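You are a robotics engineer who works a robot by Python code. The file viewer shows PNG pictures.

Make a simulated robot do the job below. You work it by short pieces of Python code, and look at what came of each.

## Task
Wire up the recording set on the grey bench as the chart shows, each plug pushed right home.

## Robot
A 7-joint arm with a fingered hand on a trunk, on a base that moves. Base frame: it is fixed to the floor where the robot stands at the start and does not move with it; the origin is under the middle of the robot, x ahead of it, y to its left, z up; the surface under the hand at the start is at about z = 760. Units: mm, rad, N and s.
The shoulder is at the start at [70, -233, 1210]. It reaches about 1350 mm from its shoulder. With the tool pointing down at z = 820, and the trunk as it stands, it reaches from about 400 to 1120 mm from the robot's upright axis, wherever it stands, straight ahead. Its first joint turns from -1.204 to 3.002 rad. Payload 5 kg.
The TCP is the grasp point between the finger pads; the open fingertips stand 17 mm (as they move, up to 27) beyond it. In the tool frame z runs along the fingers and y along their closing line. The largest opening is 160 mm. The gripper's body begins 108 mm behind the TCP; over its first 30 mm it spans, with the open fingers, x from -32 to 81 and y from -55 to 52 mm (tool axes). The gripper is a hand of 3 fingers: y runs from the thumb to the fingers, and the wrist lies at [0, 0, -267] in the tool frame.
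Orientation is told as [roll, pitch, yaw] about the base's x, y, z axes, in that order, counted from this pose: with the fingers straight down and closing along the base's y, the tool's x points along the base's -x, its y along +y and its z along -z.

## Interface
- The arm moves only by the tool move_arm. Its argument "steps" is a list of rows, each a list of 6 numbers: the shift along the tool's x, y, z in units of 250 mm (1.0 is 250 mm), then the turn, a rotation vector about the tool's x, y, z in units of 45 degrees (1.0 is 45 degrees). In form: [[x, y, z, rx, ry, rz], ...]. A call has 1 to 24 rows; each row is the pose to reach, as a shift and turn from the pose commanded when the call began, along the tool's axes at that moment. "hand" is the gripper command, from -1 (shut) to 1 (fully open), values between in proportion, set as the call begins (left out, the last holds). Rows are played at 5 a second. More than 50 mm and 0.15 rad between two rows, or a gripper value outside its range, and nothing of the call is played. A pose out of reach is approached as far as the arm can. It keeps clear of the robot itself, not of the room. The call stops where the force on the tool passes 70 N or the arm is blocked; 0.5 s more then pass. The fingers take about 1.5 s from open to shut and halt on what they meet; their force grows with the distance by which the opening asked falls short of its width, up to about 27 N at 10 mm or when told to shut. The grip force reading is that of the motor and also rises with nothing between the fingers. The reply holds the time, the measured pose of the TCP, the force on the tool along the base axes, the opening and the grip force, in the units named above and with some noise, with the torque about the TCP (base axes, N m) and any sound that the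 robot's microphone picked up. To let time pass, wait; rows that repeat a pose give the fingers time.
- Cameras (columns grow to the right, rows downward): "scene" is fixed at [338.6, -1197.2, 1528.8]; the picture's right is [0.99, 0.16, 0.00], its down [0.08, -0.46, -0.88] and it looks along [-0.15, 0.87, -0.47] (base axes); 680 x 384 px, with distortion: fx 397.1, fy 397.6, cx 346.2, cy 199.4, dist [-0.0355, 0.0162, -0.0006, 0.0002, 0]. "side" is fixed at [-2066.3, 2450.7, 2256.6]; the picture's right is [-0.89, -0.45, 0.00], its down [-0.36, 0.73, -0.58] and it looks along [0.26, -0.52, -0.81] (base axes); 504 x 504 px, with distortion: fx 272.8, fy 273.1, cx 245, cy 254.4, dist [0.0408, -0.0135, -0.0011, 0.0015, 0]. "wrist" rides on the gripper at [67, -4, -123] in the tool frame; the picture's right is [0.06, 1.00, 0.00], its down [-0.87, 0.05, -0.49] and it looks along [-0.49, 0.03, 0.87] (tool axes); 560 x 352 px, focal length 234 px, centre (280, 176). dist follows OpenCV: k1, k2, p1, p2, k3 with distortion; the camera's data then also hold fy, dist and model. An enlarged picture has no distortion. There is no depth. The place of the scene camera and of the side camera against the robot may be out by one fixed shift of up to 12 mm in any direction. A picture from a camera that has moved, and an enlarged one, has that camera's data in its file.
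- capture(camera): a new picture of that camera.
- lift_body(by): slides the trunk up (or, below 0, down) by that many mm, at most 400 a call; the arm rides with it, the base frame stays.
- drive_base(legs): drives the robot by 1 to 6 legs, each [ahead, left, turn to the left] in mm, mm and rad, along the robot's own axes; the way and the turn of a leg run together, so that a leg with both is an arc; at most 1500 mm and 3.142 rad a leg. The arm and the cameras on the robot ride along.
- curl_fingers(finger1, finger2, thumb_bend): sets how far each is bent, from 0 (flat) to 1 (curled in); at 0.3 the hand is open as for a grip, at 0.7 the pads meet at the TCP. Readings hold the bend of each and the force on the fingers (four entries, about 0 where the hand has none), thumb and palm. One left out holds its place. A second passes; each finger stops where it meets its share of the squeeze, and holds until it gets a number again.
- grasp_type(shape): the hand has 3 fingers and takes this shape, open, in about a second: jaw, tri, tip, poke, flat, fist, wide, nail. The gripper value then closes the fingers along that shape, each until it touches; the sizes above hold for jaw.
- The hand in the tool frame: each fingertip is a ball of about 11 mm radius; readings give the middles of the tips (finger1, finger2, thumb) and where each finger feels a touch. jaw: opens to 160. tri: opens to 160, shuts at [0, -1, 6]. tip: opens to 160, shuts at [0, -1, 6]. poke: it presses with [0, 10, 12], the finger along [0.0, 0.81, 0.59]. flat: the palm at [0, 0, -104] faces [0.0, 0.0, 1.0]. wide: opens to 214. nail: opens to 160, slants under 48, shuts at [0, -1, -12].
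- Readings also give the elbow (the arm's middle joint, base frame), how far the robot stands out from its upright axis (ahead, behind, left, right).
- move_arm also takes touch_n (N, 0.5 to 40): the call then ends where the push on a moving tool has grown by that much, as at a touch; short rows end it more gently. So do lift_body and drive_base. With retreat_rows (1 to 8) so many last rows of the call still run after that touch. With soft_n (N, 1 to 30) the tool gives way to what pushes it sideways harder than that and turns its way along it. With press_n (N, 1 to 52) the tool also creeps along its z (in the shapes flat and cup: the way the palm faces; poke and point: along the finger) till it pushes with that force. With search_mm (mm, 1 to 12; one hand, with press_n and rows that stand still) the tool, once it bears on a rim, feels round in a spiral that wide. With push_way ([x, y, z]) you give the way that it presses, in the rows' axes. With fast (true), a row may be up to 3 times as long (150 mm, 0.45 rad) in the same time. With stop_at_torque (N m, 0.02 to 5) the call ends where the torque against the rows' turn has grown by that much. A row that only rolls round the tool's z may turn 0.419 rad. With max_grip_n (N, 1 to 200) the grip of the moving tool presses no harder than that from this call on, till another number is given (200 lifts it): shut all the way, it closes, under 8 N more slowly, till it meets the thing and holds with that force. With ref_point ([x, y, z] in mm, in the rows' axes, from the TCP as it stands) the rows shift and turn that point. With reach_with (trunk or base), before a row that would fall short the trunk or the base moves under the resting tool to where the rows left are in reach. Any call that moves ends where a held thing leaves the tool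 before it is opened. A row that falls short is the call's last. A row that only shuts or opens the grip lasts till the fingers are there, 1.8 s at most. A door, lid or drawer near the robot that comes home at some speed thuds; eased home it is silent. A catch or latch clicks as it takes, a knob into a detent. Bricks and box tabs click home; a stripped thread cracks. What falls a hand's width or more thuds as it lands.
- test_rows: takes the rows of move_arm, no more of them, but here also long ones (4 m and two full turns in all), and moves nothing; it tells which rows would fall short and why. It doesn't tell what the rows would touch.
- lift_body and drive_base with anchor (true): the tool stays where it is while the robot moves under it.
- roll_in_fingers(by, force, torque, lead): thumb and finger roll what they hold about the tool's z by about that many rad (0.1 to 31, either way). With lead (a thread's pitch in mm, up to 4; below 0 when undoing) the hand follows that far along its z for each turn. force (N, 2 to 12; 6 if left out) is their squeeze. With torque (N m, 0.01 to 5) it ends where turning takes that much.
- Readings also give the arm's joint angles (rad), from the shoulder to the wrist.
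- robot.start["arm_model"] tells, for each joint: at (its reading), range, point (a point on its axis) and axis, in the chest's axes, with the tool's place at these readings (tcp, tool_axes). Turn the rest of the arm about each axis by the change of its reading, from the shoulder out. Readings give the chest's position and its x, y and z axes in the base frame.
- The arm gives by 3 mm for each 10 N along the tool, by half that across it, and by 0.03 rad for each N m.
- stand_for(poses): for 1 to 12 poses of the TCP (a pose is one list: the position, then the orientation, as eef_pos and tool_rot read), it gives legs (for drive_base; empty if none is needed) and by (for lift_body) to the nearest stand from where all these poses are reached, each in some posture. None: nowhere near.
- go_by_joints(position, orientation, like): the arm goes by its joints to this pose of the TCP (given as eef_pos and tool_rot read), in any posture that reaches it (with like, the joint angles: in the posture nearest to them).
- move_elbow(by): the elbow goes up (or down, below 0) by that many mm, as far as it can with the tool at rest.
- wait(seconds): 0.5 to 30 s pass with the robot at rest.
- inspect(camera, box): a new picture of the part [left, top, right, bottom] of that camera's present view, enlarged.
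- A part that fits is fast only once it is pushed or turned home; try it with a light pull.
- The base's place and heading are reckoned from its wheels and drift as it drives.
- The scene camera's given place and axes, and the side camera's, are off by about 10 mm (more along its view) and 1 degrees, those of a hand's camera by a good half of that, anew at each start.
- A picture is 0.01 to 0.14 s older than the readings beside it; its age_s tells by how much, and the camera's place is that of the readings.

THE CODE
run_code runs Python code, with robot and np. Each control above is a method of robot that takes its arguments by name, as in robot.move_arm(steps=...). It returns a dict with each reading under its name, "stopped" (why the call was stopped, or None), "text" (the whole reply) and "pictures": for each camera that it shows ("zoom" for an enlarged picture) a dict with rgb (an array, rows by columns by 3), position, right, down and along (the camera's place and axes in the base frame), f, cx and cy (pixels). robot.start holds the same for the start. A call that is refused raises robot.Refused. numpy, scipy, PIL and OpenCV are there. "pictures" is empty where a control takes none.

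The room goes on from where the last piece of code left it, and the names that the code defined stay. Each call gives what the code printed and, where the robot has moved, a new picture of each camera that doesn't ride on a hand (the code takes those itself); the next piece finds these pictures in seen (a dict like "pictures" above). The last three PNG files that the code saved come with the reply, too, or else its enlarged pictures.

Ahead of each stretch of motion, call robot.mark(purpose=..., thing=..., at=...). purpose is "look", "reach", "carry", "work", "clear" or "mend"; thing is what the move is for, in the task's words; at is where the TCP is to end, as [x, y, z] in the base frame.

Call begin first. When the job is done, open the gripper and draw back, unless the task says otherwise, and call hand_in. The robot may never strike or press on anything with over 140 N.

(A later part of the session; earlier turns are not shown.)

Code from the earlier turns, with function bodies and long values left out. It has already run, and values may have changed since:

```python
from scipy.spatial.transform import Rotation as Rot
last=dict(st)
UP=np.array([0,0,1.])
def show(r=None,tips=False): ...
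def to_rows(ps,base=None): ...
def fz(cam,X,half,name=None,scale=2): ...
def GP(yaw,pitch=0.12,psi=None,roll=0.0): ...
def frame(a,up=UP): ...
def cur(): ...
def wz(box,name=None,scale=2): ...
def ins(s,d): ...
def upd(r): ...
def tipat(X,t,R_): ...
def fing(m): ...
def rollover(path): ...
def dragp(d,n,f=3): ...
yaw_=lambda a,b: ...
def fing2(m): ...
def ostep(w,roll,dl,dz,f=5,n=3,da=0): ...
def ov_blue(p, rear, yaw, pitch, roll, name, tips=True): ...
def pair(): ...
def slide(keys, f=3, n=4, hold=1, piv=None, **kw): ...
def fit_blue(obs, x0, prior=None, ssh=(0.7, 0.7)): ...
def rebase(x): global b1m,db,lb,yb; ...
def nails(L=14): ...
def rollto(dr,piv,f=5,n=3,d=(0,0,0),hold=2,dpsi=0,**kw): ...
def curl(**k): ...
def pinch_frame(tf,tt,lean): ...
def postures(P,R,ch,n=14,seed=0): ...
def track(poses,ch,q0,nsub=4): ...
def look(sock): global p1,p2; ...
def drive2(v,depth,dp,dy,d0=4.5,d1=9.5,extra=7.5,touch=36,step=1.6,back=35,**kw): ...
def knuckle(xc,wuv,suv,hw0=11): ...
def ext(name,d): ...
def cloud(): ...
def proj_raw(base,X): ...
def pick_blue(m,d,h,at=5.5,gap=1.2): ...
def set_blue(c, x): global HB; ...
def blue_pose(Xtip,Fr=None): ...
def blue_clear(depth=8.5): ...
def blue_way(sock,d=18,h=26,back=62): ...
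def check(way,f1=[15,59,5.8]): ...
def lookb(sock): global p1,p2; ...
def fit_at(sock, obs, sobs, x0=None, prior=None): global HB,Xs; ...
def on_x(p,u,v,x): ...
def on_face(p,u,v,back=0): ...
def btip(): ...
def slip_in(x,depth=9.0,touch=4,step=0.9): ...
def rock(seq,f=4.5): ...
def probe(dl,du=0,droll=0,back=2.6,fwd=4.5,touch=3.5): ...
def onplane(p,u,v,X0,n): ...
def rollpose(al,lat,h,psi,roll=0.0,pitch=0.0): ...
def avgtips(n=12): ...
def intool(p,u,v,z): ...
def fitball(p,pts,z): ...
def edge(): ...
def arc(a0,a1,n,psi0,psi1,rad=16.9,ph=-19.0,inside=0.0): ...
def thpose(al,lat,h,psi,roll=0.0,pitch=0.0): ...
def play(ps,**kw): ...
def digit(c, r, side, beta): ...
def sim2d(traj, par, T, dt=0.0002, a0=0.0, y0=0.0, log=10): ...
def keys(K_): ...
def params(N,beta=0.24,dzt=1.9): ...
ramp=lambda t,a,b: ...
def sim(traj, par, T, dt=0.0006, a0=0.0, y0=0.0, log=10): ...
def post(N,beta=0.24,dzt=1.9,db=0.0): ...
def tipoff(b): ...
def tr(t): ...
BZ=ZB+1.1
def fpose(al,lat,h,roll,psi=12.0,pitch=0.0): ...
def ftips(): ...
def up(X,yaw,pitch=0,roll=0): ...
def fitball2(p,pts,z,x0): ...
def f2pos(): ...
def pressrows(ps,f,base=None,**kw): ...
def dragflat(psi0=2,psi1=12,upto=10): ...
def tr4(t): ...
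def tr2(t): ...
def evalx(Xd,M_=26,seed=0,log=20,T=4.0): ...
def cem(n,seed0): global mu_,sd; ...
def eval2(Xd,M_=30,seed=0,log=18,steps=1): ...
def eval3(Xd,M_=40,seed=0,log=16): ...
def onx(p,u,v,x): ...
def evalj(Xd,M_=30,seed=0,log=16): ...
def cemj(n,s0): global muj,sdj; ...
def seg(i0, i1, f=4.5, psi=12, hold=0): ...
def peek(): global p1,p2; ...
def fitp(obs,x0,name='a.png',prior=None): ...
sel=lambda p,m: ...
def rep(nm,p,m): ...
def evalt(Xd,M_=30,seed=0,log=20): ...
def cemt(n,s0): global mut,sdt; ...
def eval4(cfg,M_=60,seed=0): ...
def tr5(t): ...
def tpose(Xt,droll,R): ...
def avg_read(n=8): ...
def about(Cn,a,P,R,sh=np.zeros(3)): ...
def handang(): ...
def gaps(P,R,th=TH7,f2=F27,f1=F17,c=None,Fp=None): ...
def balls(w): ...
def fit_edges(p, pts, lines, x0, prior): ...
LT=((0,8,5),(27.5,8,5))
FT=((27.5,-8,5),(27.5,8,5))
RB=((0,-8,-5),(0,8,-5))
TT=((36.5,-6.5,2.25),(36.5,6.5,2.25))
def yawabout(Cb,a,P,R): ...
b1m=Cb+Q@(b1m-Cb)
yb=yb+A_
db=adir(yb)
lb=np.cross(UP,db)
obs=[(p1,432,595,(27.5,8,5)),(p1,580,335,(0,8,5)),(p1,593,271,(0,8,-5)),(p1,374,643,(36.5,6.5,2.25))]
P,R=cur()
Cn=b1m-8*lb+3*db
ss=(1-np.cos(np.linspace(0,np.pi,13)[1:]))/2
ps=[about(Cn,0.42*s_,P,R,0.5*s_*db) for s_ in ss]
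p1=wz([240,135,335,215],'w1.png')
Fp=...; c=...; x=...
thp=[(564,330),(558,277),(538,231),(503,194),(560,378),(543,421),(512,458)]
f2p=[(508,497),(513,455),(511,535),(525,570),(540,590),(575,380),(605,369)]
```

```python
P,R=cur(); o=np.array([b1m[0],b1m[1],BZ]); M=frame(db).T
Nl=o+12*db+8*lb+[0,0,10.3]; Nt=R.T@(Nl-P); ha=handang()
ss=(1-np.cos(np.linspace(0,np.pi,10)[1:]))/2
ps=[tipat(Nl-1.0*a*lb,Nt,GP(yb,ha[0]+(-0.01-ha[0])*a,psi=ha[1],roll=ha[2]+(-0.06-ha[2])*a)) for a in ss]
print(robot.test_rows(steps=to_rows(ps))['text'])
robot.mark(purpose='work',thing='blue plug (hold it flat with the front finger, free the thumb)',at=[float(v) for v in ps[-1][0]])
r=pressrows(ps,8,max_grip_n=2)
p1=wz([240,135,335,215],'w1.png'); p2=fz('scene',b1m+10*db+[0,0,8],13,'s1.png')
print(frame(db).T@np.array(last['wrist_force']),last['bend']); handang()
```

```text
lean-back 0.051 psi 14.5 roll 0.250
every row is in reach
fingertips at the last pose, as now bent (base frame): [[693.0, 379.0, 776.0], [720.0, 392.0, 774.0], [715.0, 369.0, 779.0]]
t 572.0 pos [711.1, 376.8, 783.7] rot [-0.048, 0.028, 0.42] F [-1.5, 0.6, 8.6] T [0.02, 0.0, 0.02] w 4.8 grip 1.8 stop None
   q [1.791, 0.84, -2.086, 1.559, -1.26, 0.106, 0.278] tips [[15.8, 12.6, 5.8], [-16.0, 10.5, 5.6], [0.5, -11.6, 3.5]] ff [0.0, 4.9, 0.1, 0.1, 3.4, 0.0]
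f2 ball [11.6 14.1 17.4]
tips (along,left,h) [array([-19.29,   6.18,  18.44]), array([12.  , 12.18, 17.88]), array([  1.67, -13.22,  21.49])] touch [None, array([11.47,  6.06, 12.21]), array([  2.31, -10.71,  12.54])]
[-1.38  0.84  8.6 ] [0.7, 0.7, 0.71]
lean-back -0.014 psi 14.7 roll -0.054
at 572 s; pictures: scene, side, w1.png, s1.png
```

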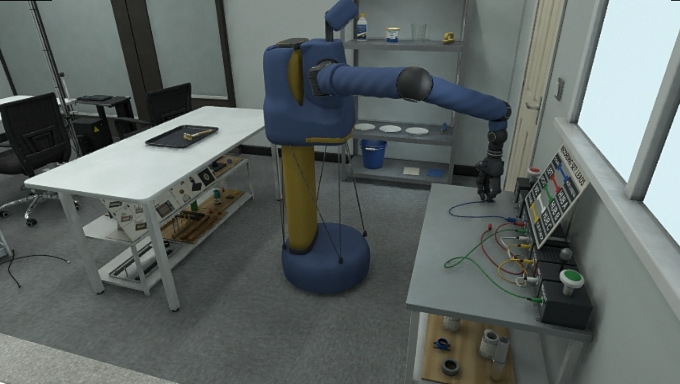

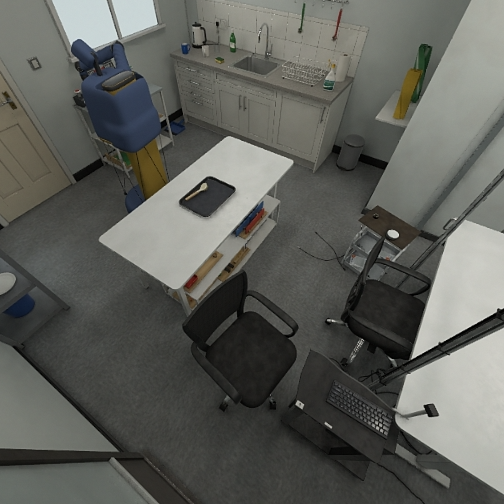

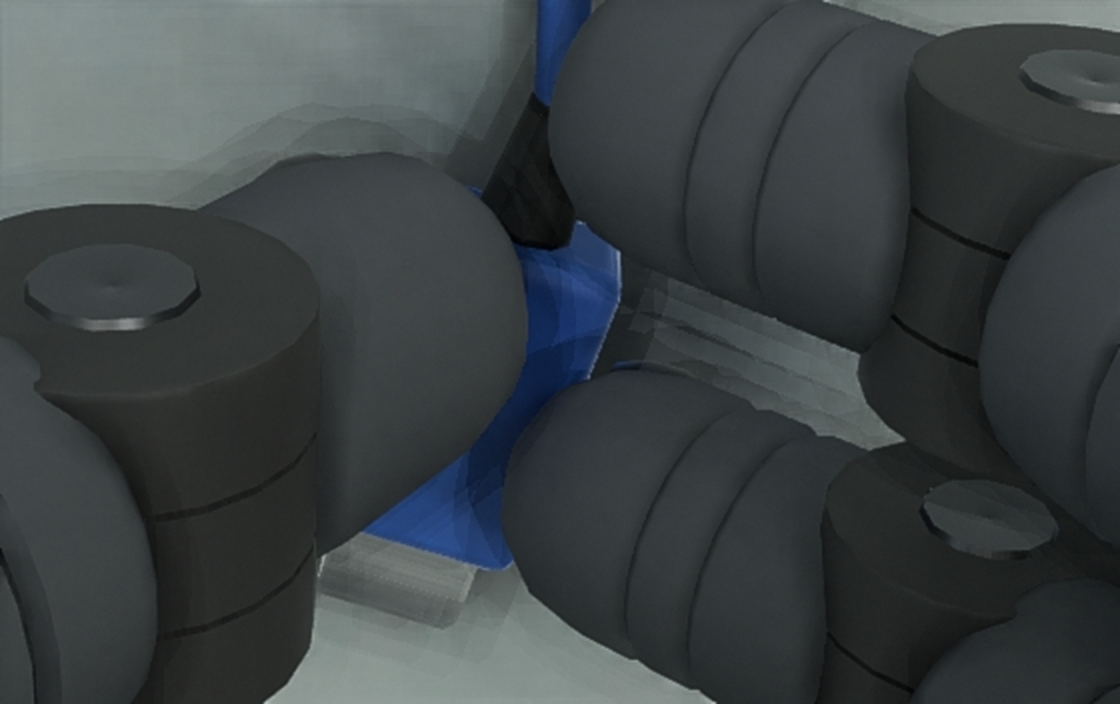

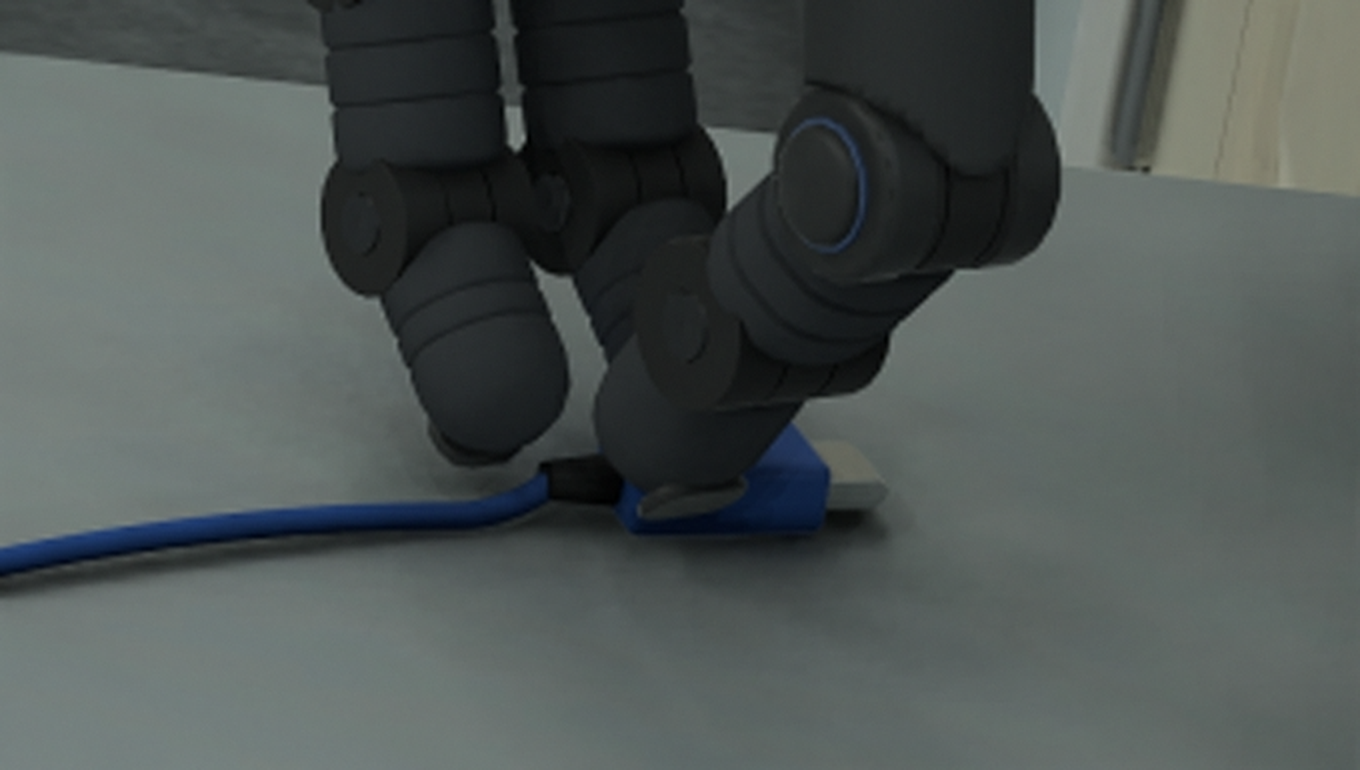

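```python
c,x,Fp=fit_edges(p1,[(453,631,(36.5,6.5,2.25)),(316,595,(36.5,-6.5,2.25)),(622,297,(0,8,5)),(508,574,(27.5,8,5))],[(590,378,*LT),(365,533,*FT),(478,188,*RB)],[0,-1,-3,yb,0,0],{2:(-3,0.5),4:(0,0.03),5:(0,0.05)})
rebase(x); cpl,Fpl=c.copy(),Fp.copy(); print(b1m,np.degrees(yb)); handang(); ftips()
thp=[(528,318),(522,265),(502,220),(468,183),(524,366),(507,409),(476,446)]
f2p=[(502,503),(507,460),(526,422),(556,393),(507,545),(524,582),(592,378)]
fitball2(p1,thp,3.6,[0,-11,11]); fitball2(p1,f2p,5.0,[-15,11,10])
gaps(*cur(),np.array([-0.9,-11.5,3.6]),np.array([-15.7,10.1,5.0]),np.array([14.3,11.7,5.8]))
```

```text
rear [-0.2 -1.5 -3.1] yaw,pitch,roll [ 9.5  1.5 -0.7] res [ 1.   0.6 -1.  -0.7  0.4 -0.6 -0.1  0.4 -0.1 -0.2 -0.3 -0.2  0.9 -0.2]
[714.71 387.85 768.3 ] 9.478423939745607
lean-back -0.014 psi 14.7 roll -0.054
tips (along,left,h) [array([-19.09,   7.67,  18.44]), array([12.2 , 13.71, 17.88]), array([  1.89, -11.71,  21.49])] touch [None, array([11.68,  7.59, 12.21]), array([ 2.53, -9.19, 12.54])]
[ -0.8 -11.5  12.6] [-0.13  0.01  0.08 -0.03  0.03  0.09 -0.05]
[-15.8   9.9   9.9] [-0.15  0.01  0.09  0.1  -0.03  0.08 -0.11]
th [  2.8 -11.5  16.5] h 21.4 gap 0.5 | f2 [11.7 13.1 14.2] h 18.5 gap 0.2 | f1 [-17.8   7.   13.3] h 18.4 gap 3.7
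at 572 s; pictures: a.png
```

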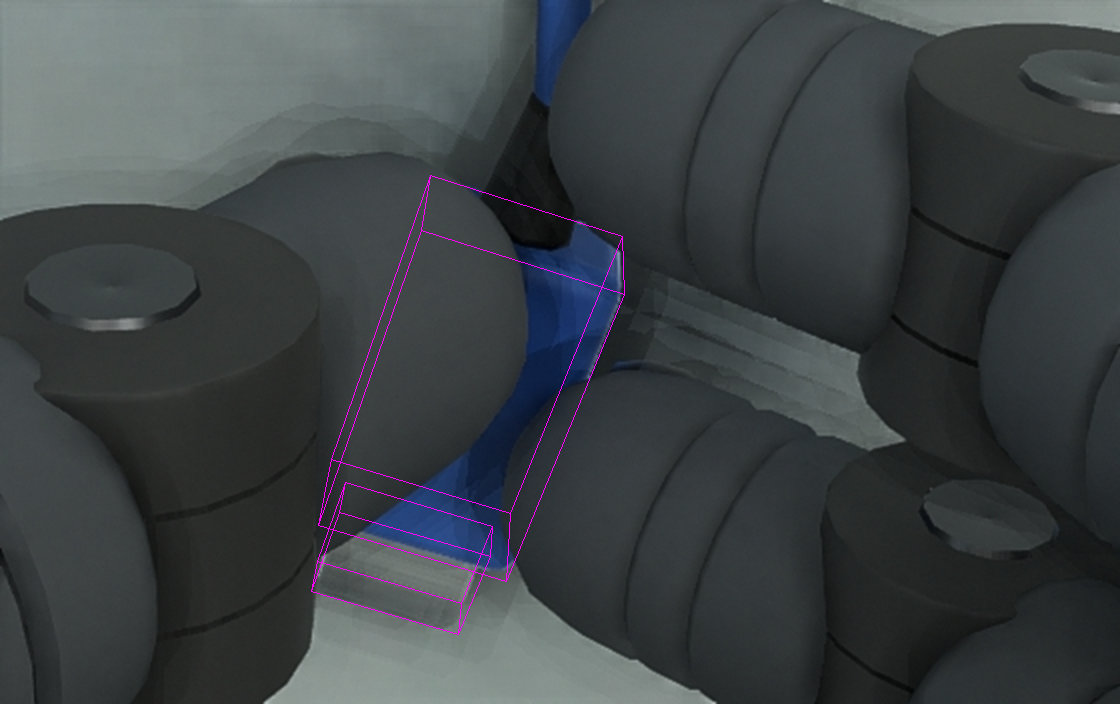

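```python
robot.mark(purpose='reach',thing='blue plug (pinch it across its width)',at=[float(v) for v in cur()[0]+5*lb+[0,0,-5]])
r=upd(robot.curl_fingers(thumb_bend=0.642)); show(); ftips(); print(last['bend'])
p1=wz([240,135,335,215],'w1.png'); p2=fz('scene',b1m+10*db+[0,0,8],13,'s1.png')
print(frame(db).T@np.array(last['wrist_force']))
```

```text
t 572.9 pos [711.7, 377.3, 783.6] rot [-0.049, 0.029, 0.422] F [-0.4, 2.2, 6.6] T [0.06, -0.06, 0.01] w 12.9 grip 2.7 stop None
   q [1.789, 0.838, -2.087, 1.557, -1.26, 0.106, 0.278] tips [[15.8, 12.6, 5.8], [-15.1, 10.0, 3.8], [0.0, -12.4, 3.3]] ff [0.1, 4.3, 0.1, 0.0, 2.1, 0.1]
tips (along,left,h) [array([-18.39,   8.04,  17.42]), array([12.18, 13.5 , 18.63]), array([  3.32, -11.94,  20.65])] touch [None, array([12.43,  8.28, 12.2 ]), array([ 3.27, -9.15, 12.49])]
[0.7, 0.71, 0.68]
[-0.03  2.24  6.6 ]
at 573 s; pictures: scene, side, w1.png, s1.png
```

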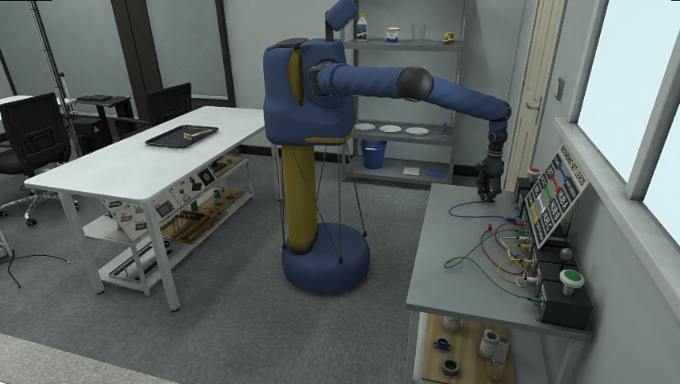

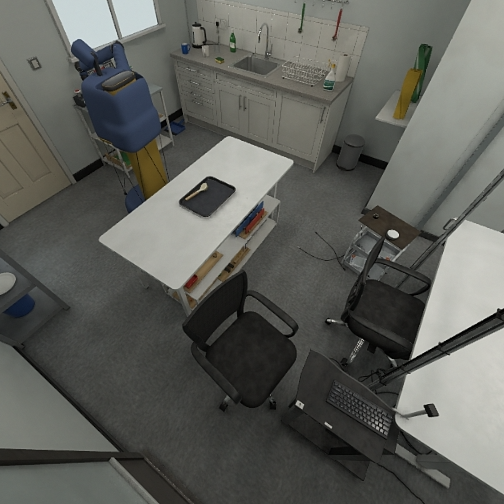

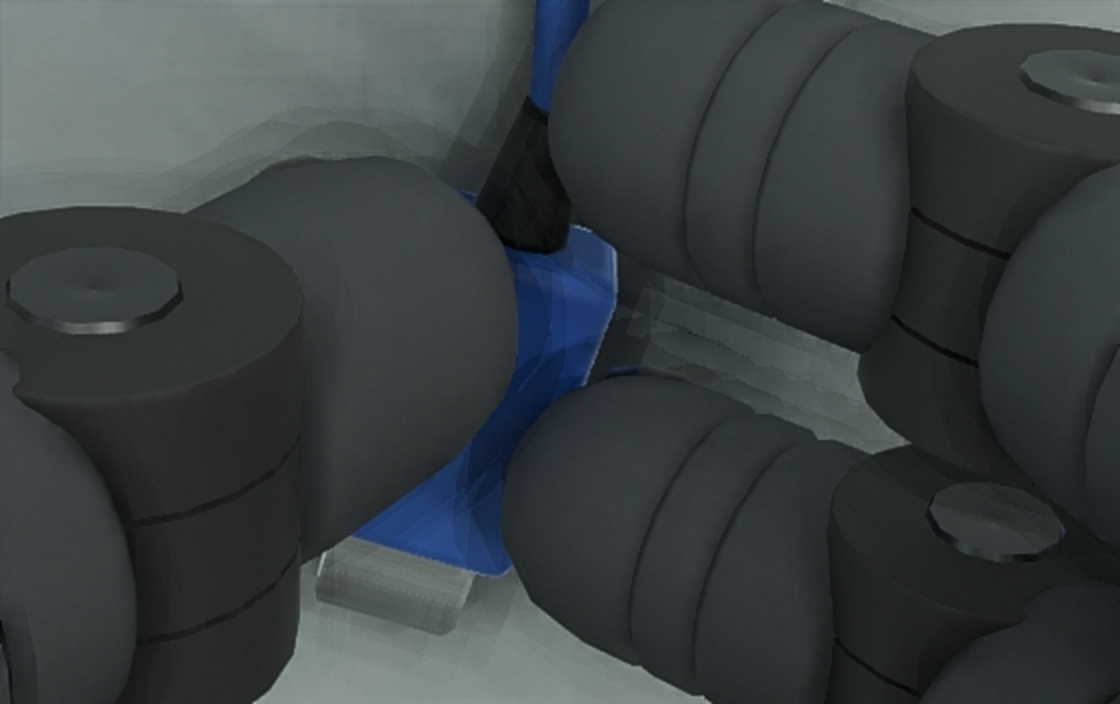

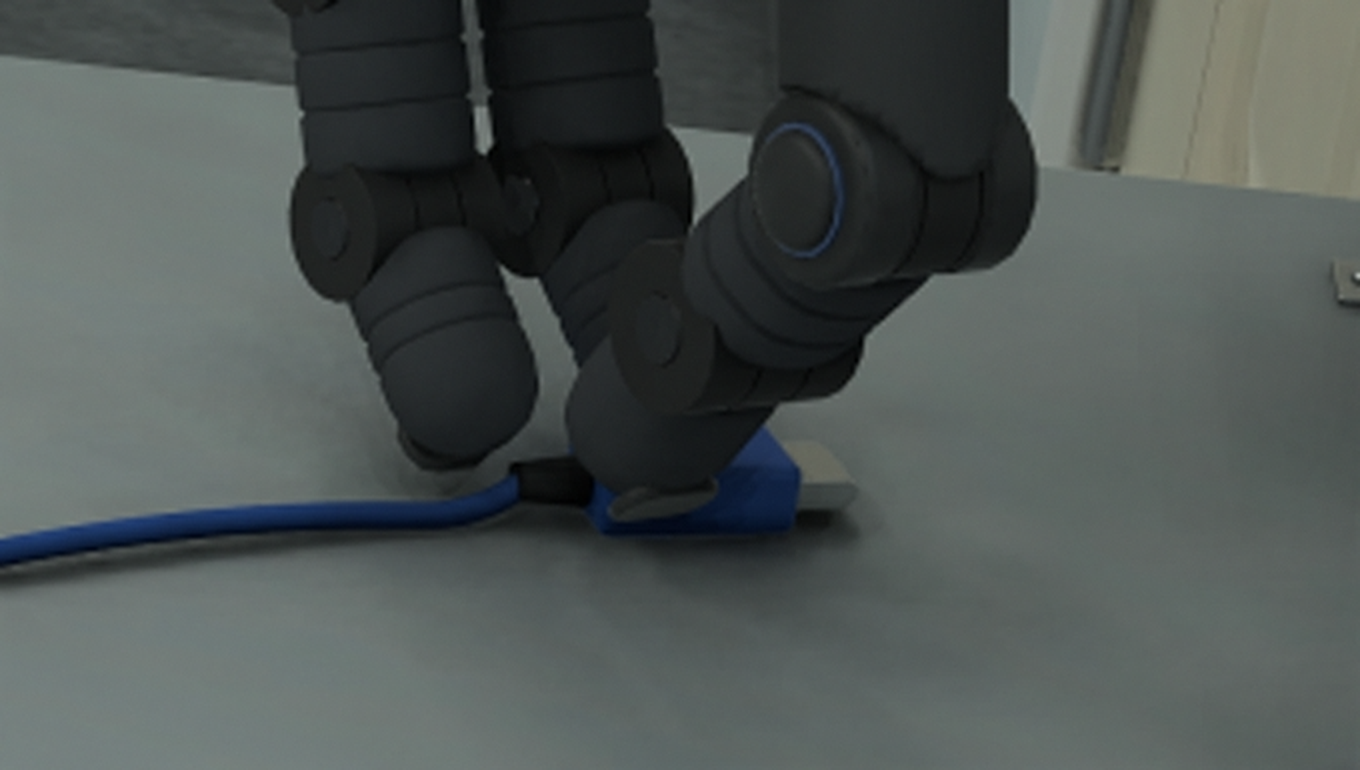

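```python
P,R=cur(); o=np.array([b1m[0],b1m[1],BZ]); M=frame(db).T
Nl=o+12*db+8*lb+[0,0,10.3]
ps=[about(Nl,-0.03*a,P,R) for a in (0.5,1,1,1)]
r=pressrows(ps,7,max_grip_n=10); print(last['bend'])
p1=wz([240,135,335,215],'w1.png'); p2=fz('scene',b1m+10*db+[0,0,8],13,'s1.png')
print(frame(db).T@np.array(last['wrist_force'])); handang()
```

```text
t 574.0 pos [711.7, 377.4, 783.5] rot [-0.067, 0.03, 0.417] F [-0.6, 0.6, 2.7] T [0.02, -0.02, 0.0] w 24.7 grip 1.3 stop stopped in row 3: the held thing left the tool; the commanded pose is now the measured one
   q [1.791, 0.834, -2.089, 1.566, -1.267, 0.087, 0.295] tips [[15.8, 12.6, 5.8], [-15.3, 9.7, 4.6], [0.2, -25.2, 3.7]] ff [0.0, 2.2, 0.1, 0.0, 0.1, 0.0]
f2 ball [12.3 16.2 16.3]
tips (along,left,h) [array([-18.64,   8.33,  17.49]), array([12.2 , 13.37, 17.92]), array([  5.96, -24.13,  21.64])] touch [None, array([12.78,  7.22, 12.25]), None]
[0.7, 0.71, 0.63]
[-0.49  0.69  2.7 ]
lean-back -0.013 psi 14.5 roll -0.073
at 574 s; pictures: scene, side, w1.png, s1.png
```

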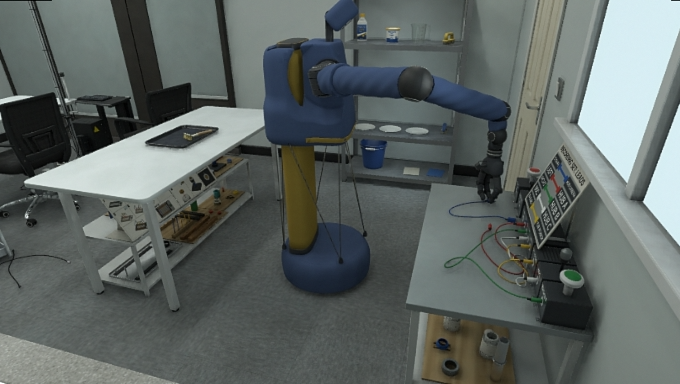

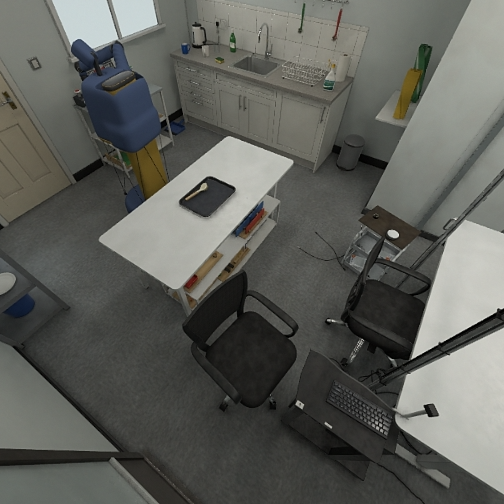

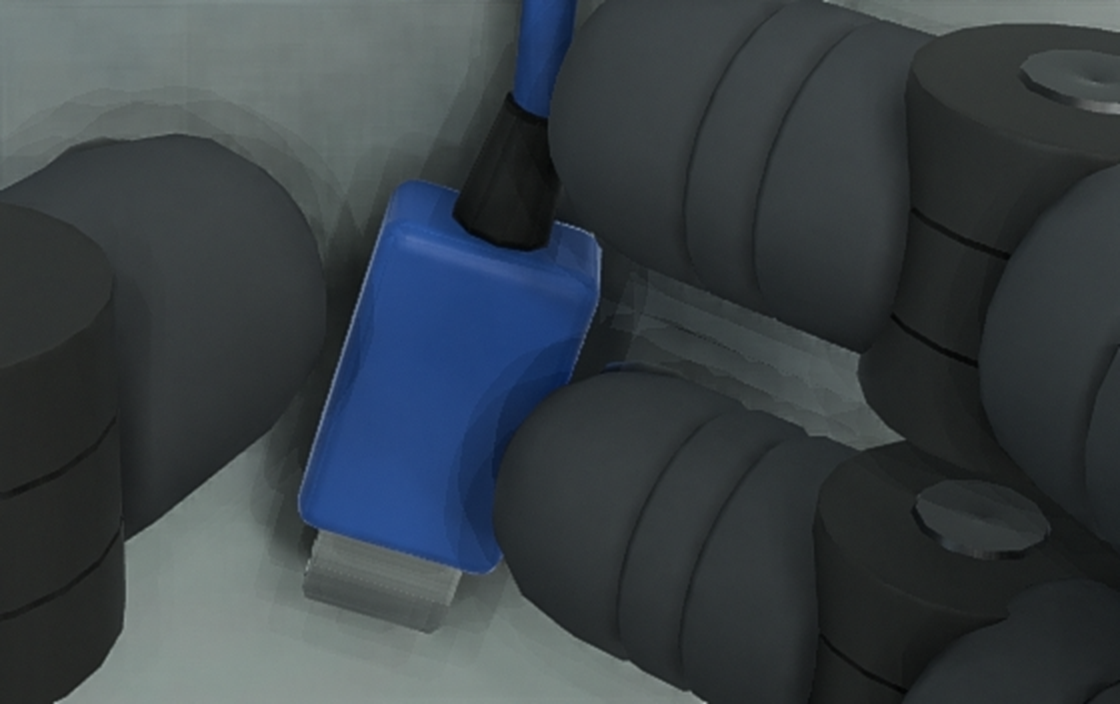

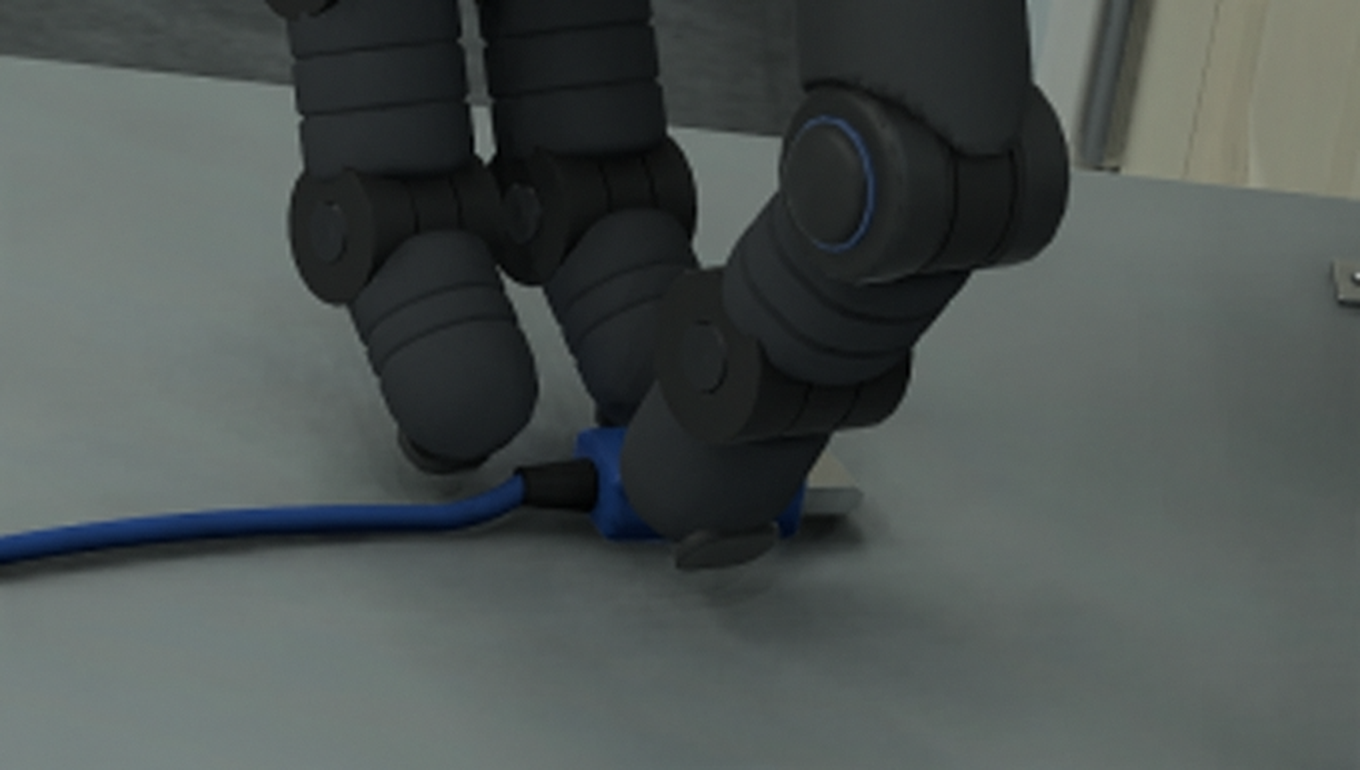

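```python
c,x,Fp=fit_edges(p1,[(437,635,(36.5,6.5,2.25)),(302,597,(36.5,-6.5,2.25))],[(597,305,*LT),(569,383,*LT),(345,532,*FT),(470,572,*FT),(415,181,*RB),(585,230,*RB),(440,243,(0,-8,5),(0,8,5)),(570,285,(0,-8,5),(0,8,5)),(301,495,(0,-8,-5),(27.5,-8,-5)),(350,335,(0,-8,-5),(27.5,-8,-5))],[0,-1,-3,yb,0,0],{2:(-3,0.5),4:(0,0.03),5:(0,0.05)})
rebase(x); cpl,Fpl=c.copy(),Fp.copy(); print(b1m,np.degrees(yb)); handang(); ftips()
thp=[(326,300),(320,248),(300,203),(266,166),(322,347),(305,390),(274,427)]
f2p=[(495,502),(500,459),(519,421),(549,392),(500,544),(517,581),(585,377)]
fitball2(p1,thp,4.0,[0,-25,11]); fitball2(p1,f2p,5.0,[-15,11,10])
THc=np.array([-0.9,-25.6,4.0]); F2c=np.array([-15.7,9.5,5.0]); F1c=np.array([14.3,11.7,5.8])
gaps(*cur(),THc,F2c,F1c)
```

```text
rear [ 0.7 -1.4 -3.1] yaw,pitch,roll [ 9.9  1.4 -2.1] res [ 1.   0.3 -1.6 -0.3 -0.  -0.5 -0.8  0.   0.6  0.1 -0.2  0.3  0.2  0.8 -0.2  0.8 -0.7]
[715.62 386.59 768.3 ] 9.92152052577653
lean-back -0.013 psi 14.1 roll -0.073
tips (along,left,h) [array([-19.25,   9.88,  17.49]), array([11.63, 14.67, 17.92]), array([  5.1 , -22.78,  21.64])] touch [None, array([12.16,  8.52, 12.25]), None]
[ -0.4 -25.6  12.5] [-0.12  0.01  0.08 -0.03  0.03  0.09 -0.04]
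[-15.8   9.4   9.9] [-0.15  0.01  0.09  0.1  -0.03  0.08 -0.11]
th [  5.9 -23.5  15.8] h 21.3 gap 7.4 | f2 [11.8 14.1 13.5] h 17.5 gap 0.2 | f1 [-17.9   8.9  12.6] h 17.5 gap 4.2
at 574 s; pictures: a.png
```

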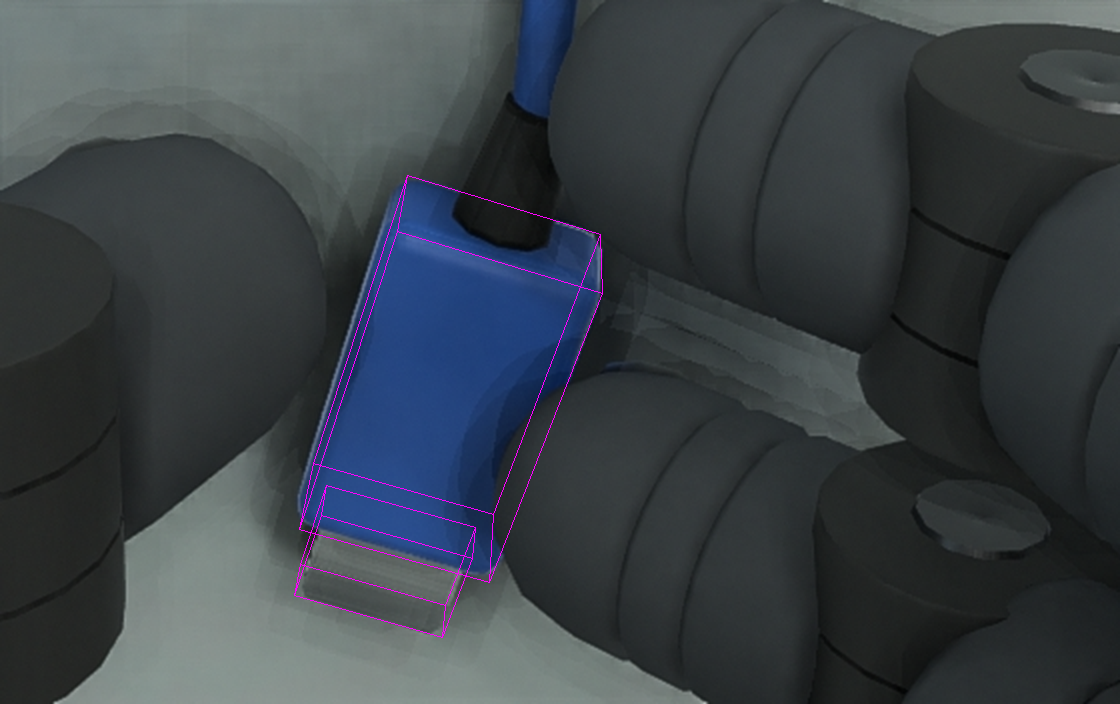

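```python
import inspect as _ins
p=wz([220,115,355,235],'w1.png',1)
q=fz('scene',[725,386,770],25,'s1.png',1)
q2=fz('side',[725,386,770],14,'s2.png',1)
```

```text
at 574 s; pictures: w1.png, s1.png, s2.png
```

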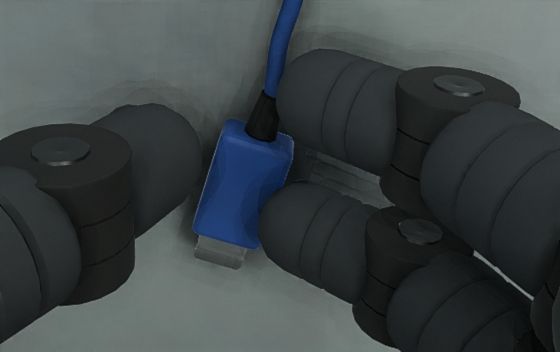

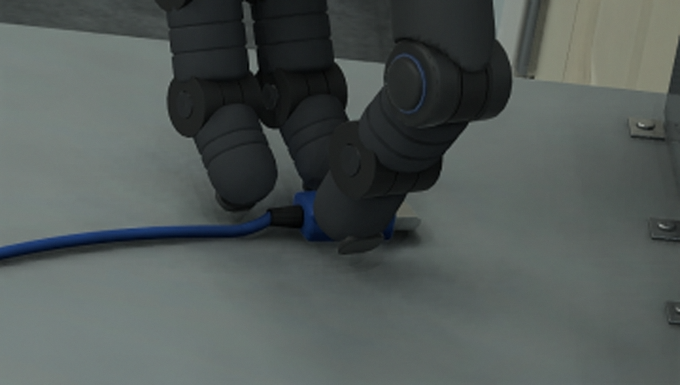

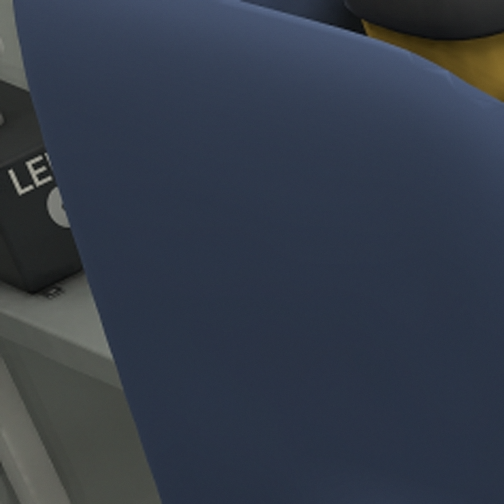

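```python
robot.mark(purpose='reach',thing='blue plug for CAMERA',at=[711.5,379,779])
r=upd(robot.curl_fingers(thumb_bend=0.649)); show(); print(r.get('bends'),r['fingertips'])
P,R=cur(); X0=P+R@F2c
ps=[]
for i in range(1,9):
    s=i/8
    Rn=Rot.from_rotvec(db*0.088*s).as_matrix()@R
    ps.append(tipat(X0+lb*1.7*s-UP*1.2*s,F2c,Rn))
r=pressrows([(P,R)]+ps+[ps[-1]],6); print(r['stopped'],r['fingertips']); handang()
p1=wz([240,135,335,215],'w1.png',2)
q=fz('scene',[725,386,770],18,'s1.png',1)
```

```text
t 574.9 pos [711.6, 377.3, 783.4] rot [-0.068, 0.032, 0.417] F [-0.4, 1.1, 1.5] T [0.02, 0.0, 0.0] w 23.7 grip 0.8 stop None
   q [1.791, 0.834, -2.089, 1.566, -1.267, 0.087, 0.295] tips [[15.8, 12.6, 5.8], [-15.3, 9.7, 4.6], [-0.2, -24.0, 5.0]] ff [0.0, 2.1, 0.1, 0.0, 0.1, 0.0]
None [[15.8, 12.6, 5.8], [-15.3, 9.7, 4.6], [-0.2, -24.0, 5.0]]
t 577.3 pos [712.6, 376.4, 779.5] rot [0.009, 0.01, 0.412] F [-0.5, -3.4, 6.4] T [-0.16, -0.09, -0.07] w 22.8 grip 3.9 stop None
   q [1.773, 0.859, -2.068, 1.536, -1.241, 0.148, 0.255] tips [[15.8, 12.6, 5.8], [-15.1, 11.4, 5.6], [-0.1, -23.8, 5.5]] ff [0.0, 0.9, 0.0, 0.0, 7.6, 0.0]
f2 ball [12.  16.6 13.6]
tips (along,left,h) [array([-19.  ,   9.08,  14.12]), array([11.3 , 15.26, 13.98]), array([  5.1 , -22.5 ,  13.94])] touch [None, array([10.1 ,  5.4 , 12.84]), array([  9.9 , -22.04,   1.79])]
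None [[15.8, 12.6, 5.8], [-15.1, 11.4, 5.6], [-0.1, -23.8, 5.5]]
lean-back -0.012 psi 13.7 roll 0.006
at 577 s; pictures: scene, side, w1.png, s1.png
```

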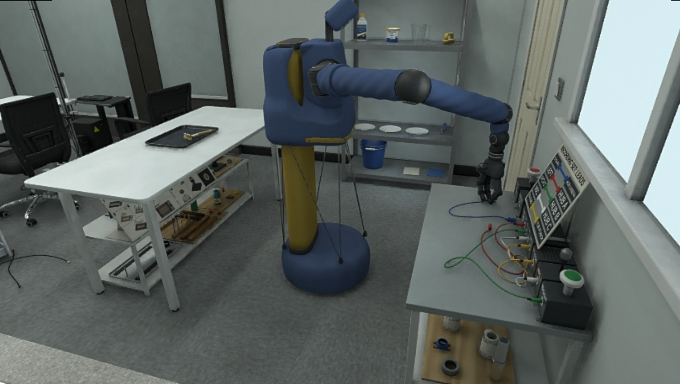

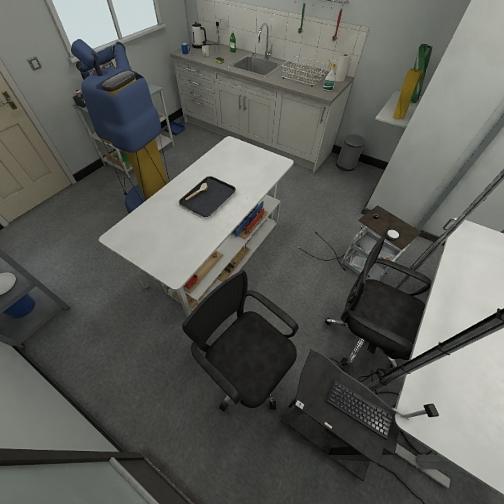

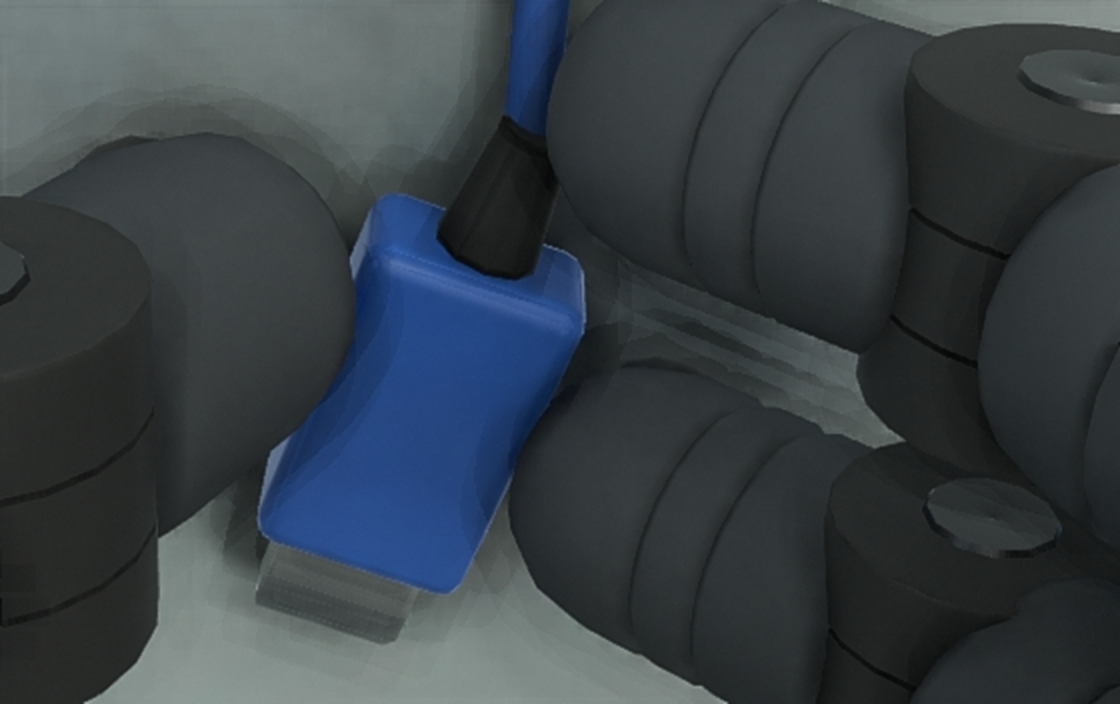

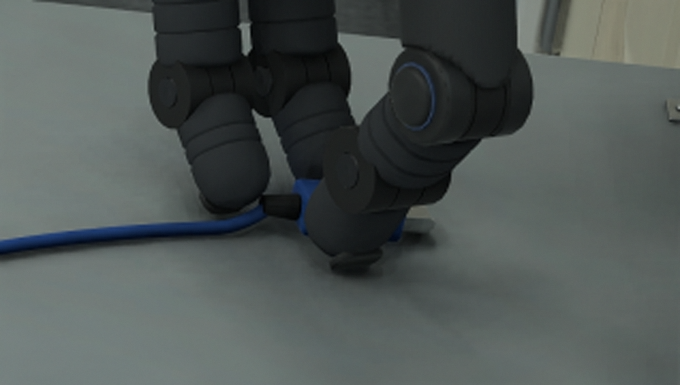

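```python
r=upd(robot.curl_fingers(thumb_bend=0.74)); show(); ftips(); print(r['text'])
p1=wz([240,135,335,215],'w1.png',2)
```

```text
t 578.2 pos [712.8, 376.8, 779.6] rot [0.012, 0.011, 0.414] F [1.2, -2.5, 6.6] T [-0.12, -0.08, 0.02] w 20.8 grip 5.1 stop None
   q [1.773, 0.859, -2.066, 1.538, -1.239, 0.15, 0.253] tips [[15.8, 12.6, 5.8], [-15.4, 13.0, 7.2], [-0.4, -20.6, 5.2]] ff [0.4, 2.3, 0.0, 0.0, 7.6, 0.0]
tips (along,left,h) [array([-18.03,  10.04,  14.32]), array([12.16, 17.86, 12.59]), array([  5.61, -18.36,  14.37])] touch [array([-11.38,   2.45,   9.97]), array([11.66, 10.56, 10.73]), array([ 10.16, -14.25,   5.04])]
t: 578.2
eef_pos: [712.8, 376.8, 779.6]
tool_rot: [0.012, 0.011, 0.414]
wrist_force: [1.2, -2.5, 6.6]
mean force: [0.36, -2.45, 7.21]
ft_torque: [-0.12, -0.08, 0.02]
width: 20.8
gripper_force: 5.1
shape: fingers
bend: [0.69, 0.69, 0.66]
finger forces: [0.4, 2.3, 0.0, 0.0, 7.6, 0.0]
fingertips: [[15.8, 12.6, 5.8], [-15.4, 13.0, 7.2], [-0.4, -20.6, 5.2]]
touch: [[11.1, 3.6, 10.0], [-13.2, 6.0, 9.0], [-5.9, -17.8, 14.5]]
joint angles: [1.773, 0.859, -2.066, 1.538, -1.239, 0.15, 0.253]
elbow: [353.2, 188.1, 1279.3]
trunk travel left (down, up): [-608.0, 332.0]
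robot x, y, heading: [-101.3, 821.8, -0.005]
stands out: [882.0, 280.0, 280.0, 740.0]
chest position: [-96.6, 820.3, 1217.5]
chest axes: [[1.0, -0.0023, -0.0042], [0.0024, 1.0, 0.0048], [0.0042, -0.0048, 1.0]]
at 578 s; pictures: scene, side, w1.png
```

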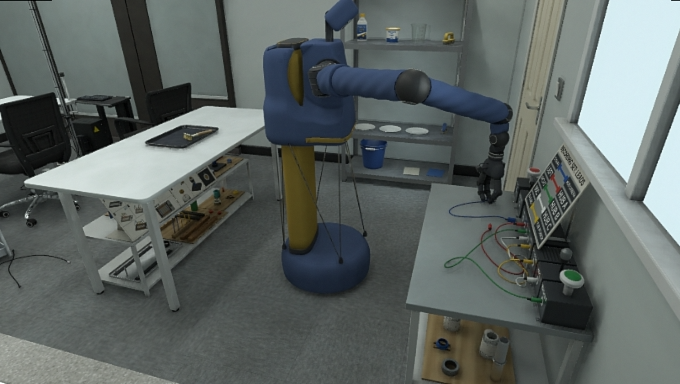

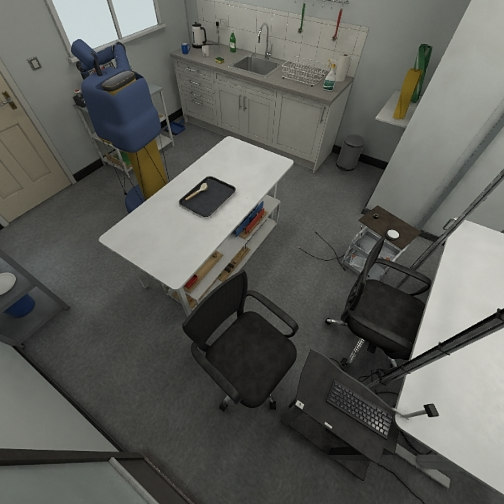

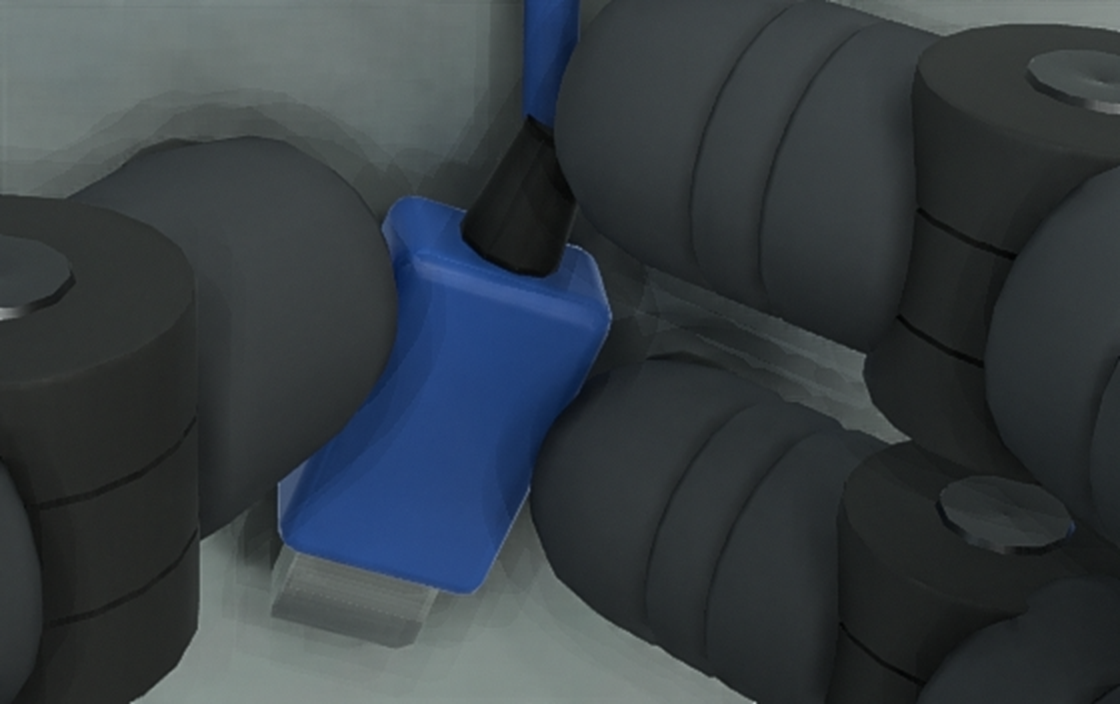

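```python
r=pressrows([cur()]*4,5,hand=-1,max_grip_n=12); print(r['text'])
p1=wz([240,135,335,215],'w1.png',2)
q=fz('scene',[725,386,770],18,'s1.png',1)
```

```text
t 579.3 pos [711.9, 378.0, 778.7] rot [0.015, 0.01, 0.412] F [1.4, -0.9, 4.2] T [-0.03, -0.02, 0.02] w 9.1 grip 11.9 stop None
   q [1.772, 0.859, -2.066, 1.538, -1.239, 0.154, 0.251] tips [[15.0, 10.0, 4.9], [-14.4, 12.6, 6.2], [0.3, -18.4, 4.3]] ff [3.0, 6.6, 0.0, 0.0, 11.8, 0.1]
f2 ball [12.3 18.6 12.7]
tips (along,left,h) [array([-17.32,   8.72,  14.11]), array([10.6 , 18.26, 12.53]), array([  3.73, -15.37,  14.12])] touch [array([-10.94,   3.89,   8.26]), array([10.46, 10.75, 10.54]), array([ 5.01, -7.7 , 11.49])]
t: 579.3
eef_pos: [711.9, 378.0, 778.7]
tool_rot: [0.015, 0.01, 0.412]
wrist_force: [1.4, -0.9, 4.2]
mean force: [0.95, -0.91, 4.88]
ft_torque: [-0.03, -0.02, 0.02]
width: 9.1
gripper_force: 11.9
shape: jaw
bend: [0.71, 0.69, 0.66]
finger forces: [3.0, 6.6, 0.0, 0.0, 11.8, 0.1]
fingertips: [[15.0, 10.0, 4.9], [-14.4, 12.6, 6.2], [0.3, -18.4, 4.3]]
touch: [[9.9, 3.7, 10.6], [-12.5, 5.3, 8.1], [-2.8, -11.3, 7.0]]
joint angles: [1.772, 0.859, -2.066, 1.538, -1.239, 0.154, 0.251]
elbow: [353.2, 188.1, 1279.3]
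joints allow a turn about the tool's z of: [2.793, -3.316]
trunk travel left (down, up): [-608.0, 332.0]
robot x, y, heading: [-101.3, 821.8, -0.005]
stands out: [882.0, 280.0, 280.0, 741.0]
chest position: [-95.7, 820.0, 1216.9]
chest axes: [[1.0, -0.0024, -0.0044], [0.0024, 1.0, 0.0049], [0.0044, -0.0049, 1.0]]
at 579 s; pictures: scene, side, w1.png, s1.png
```

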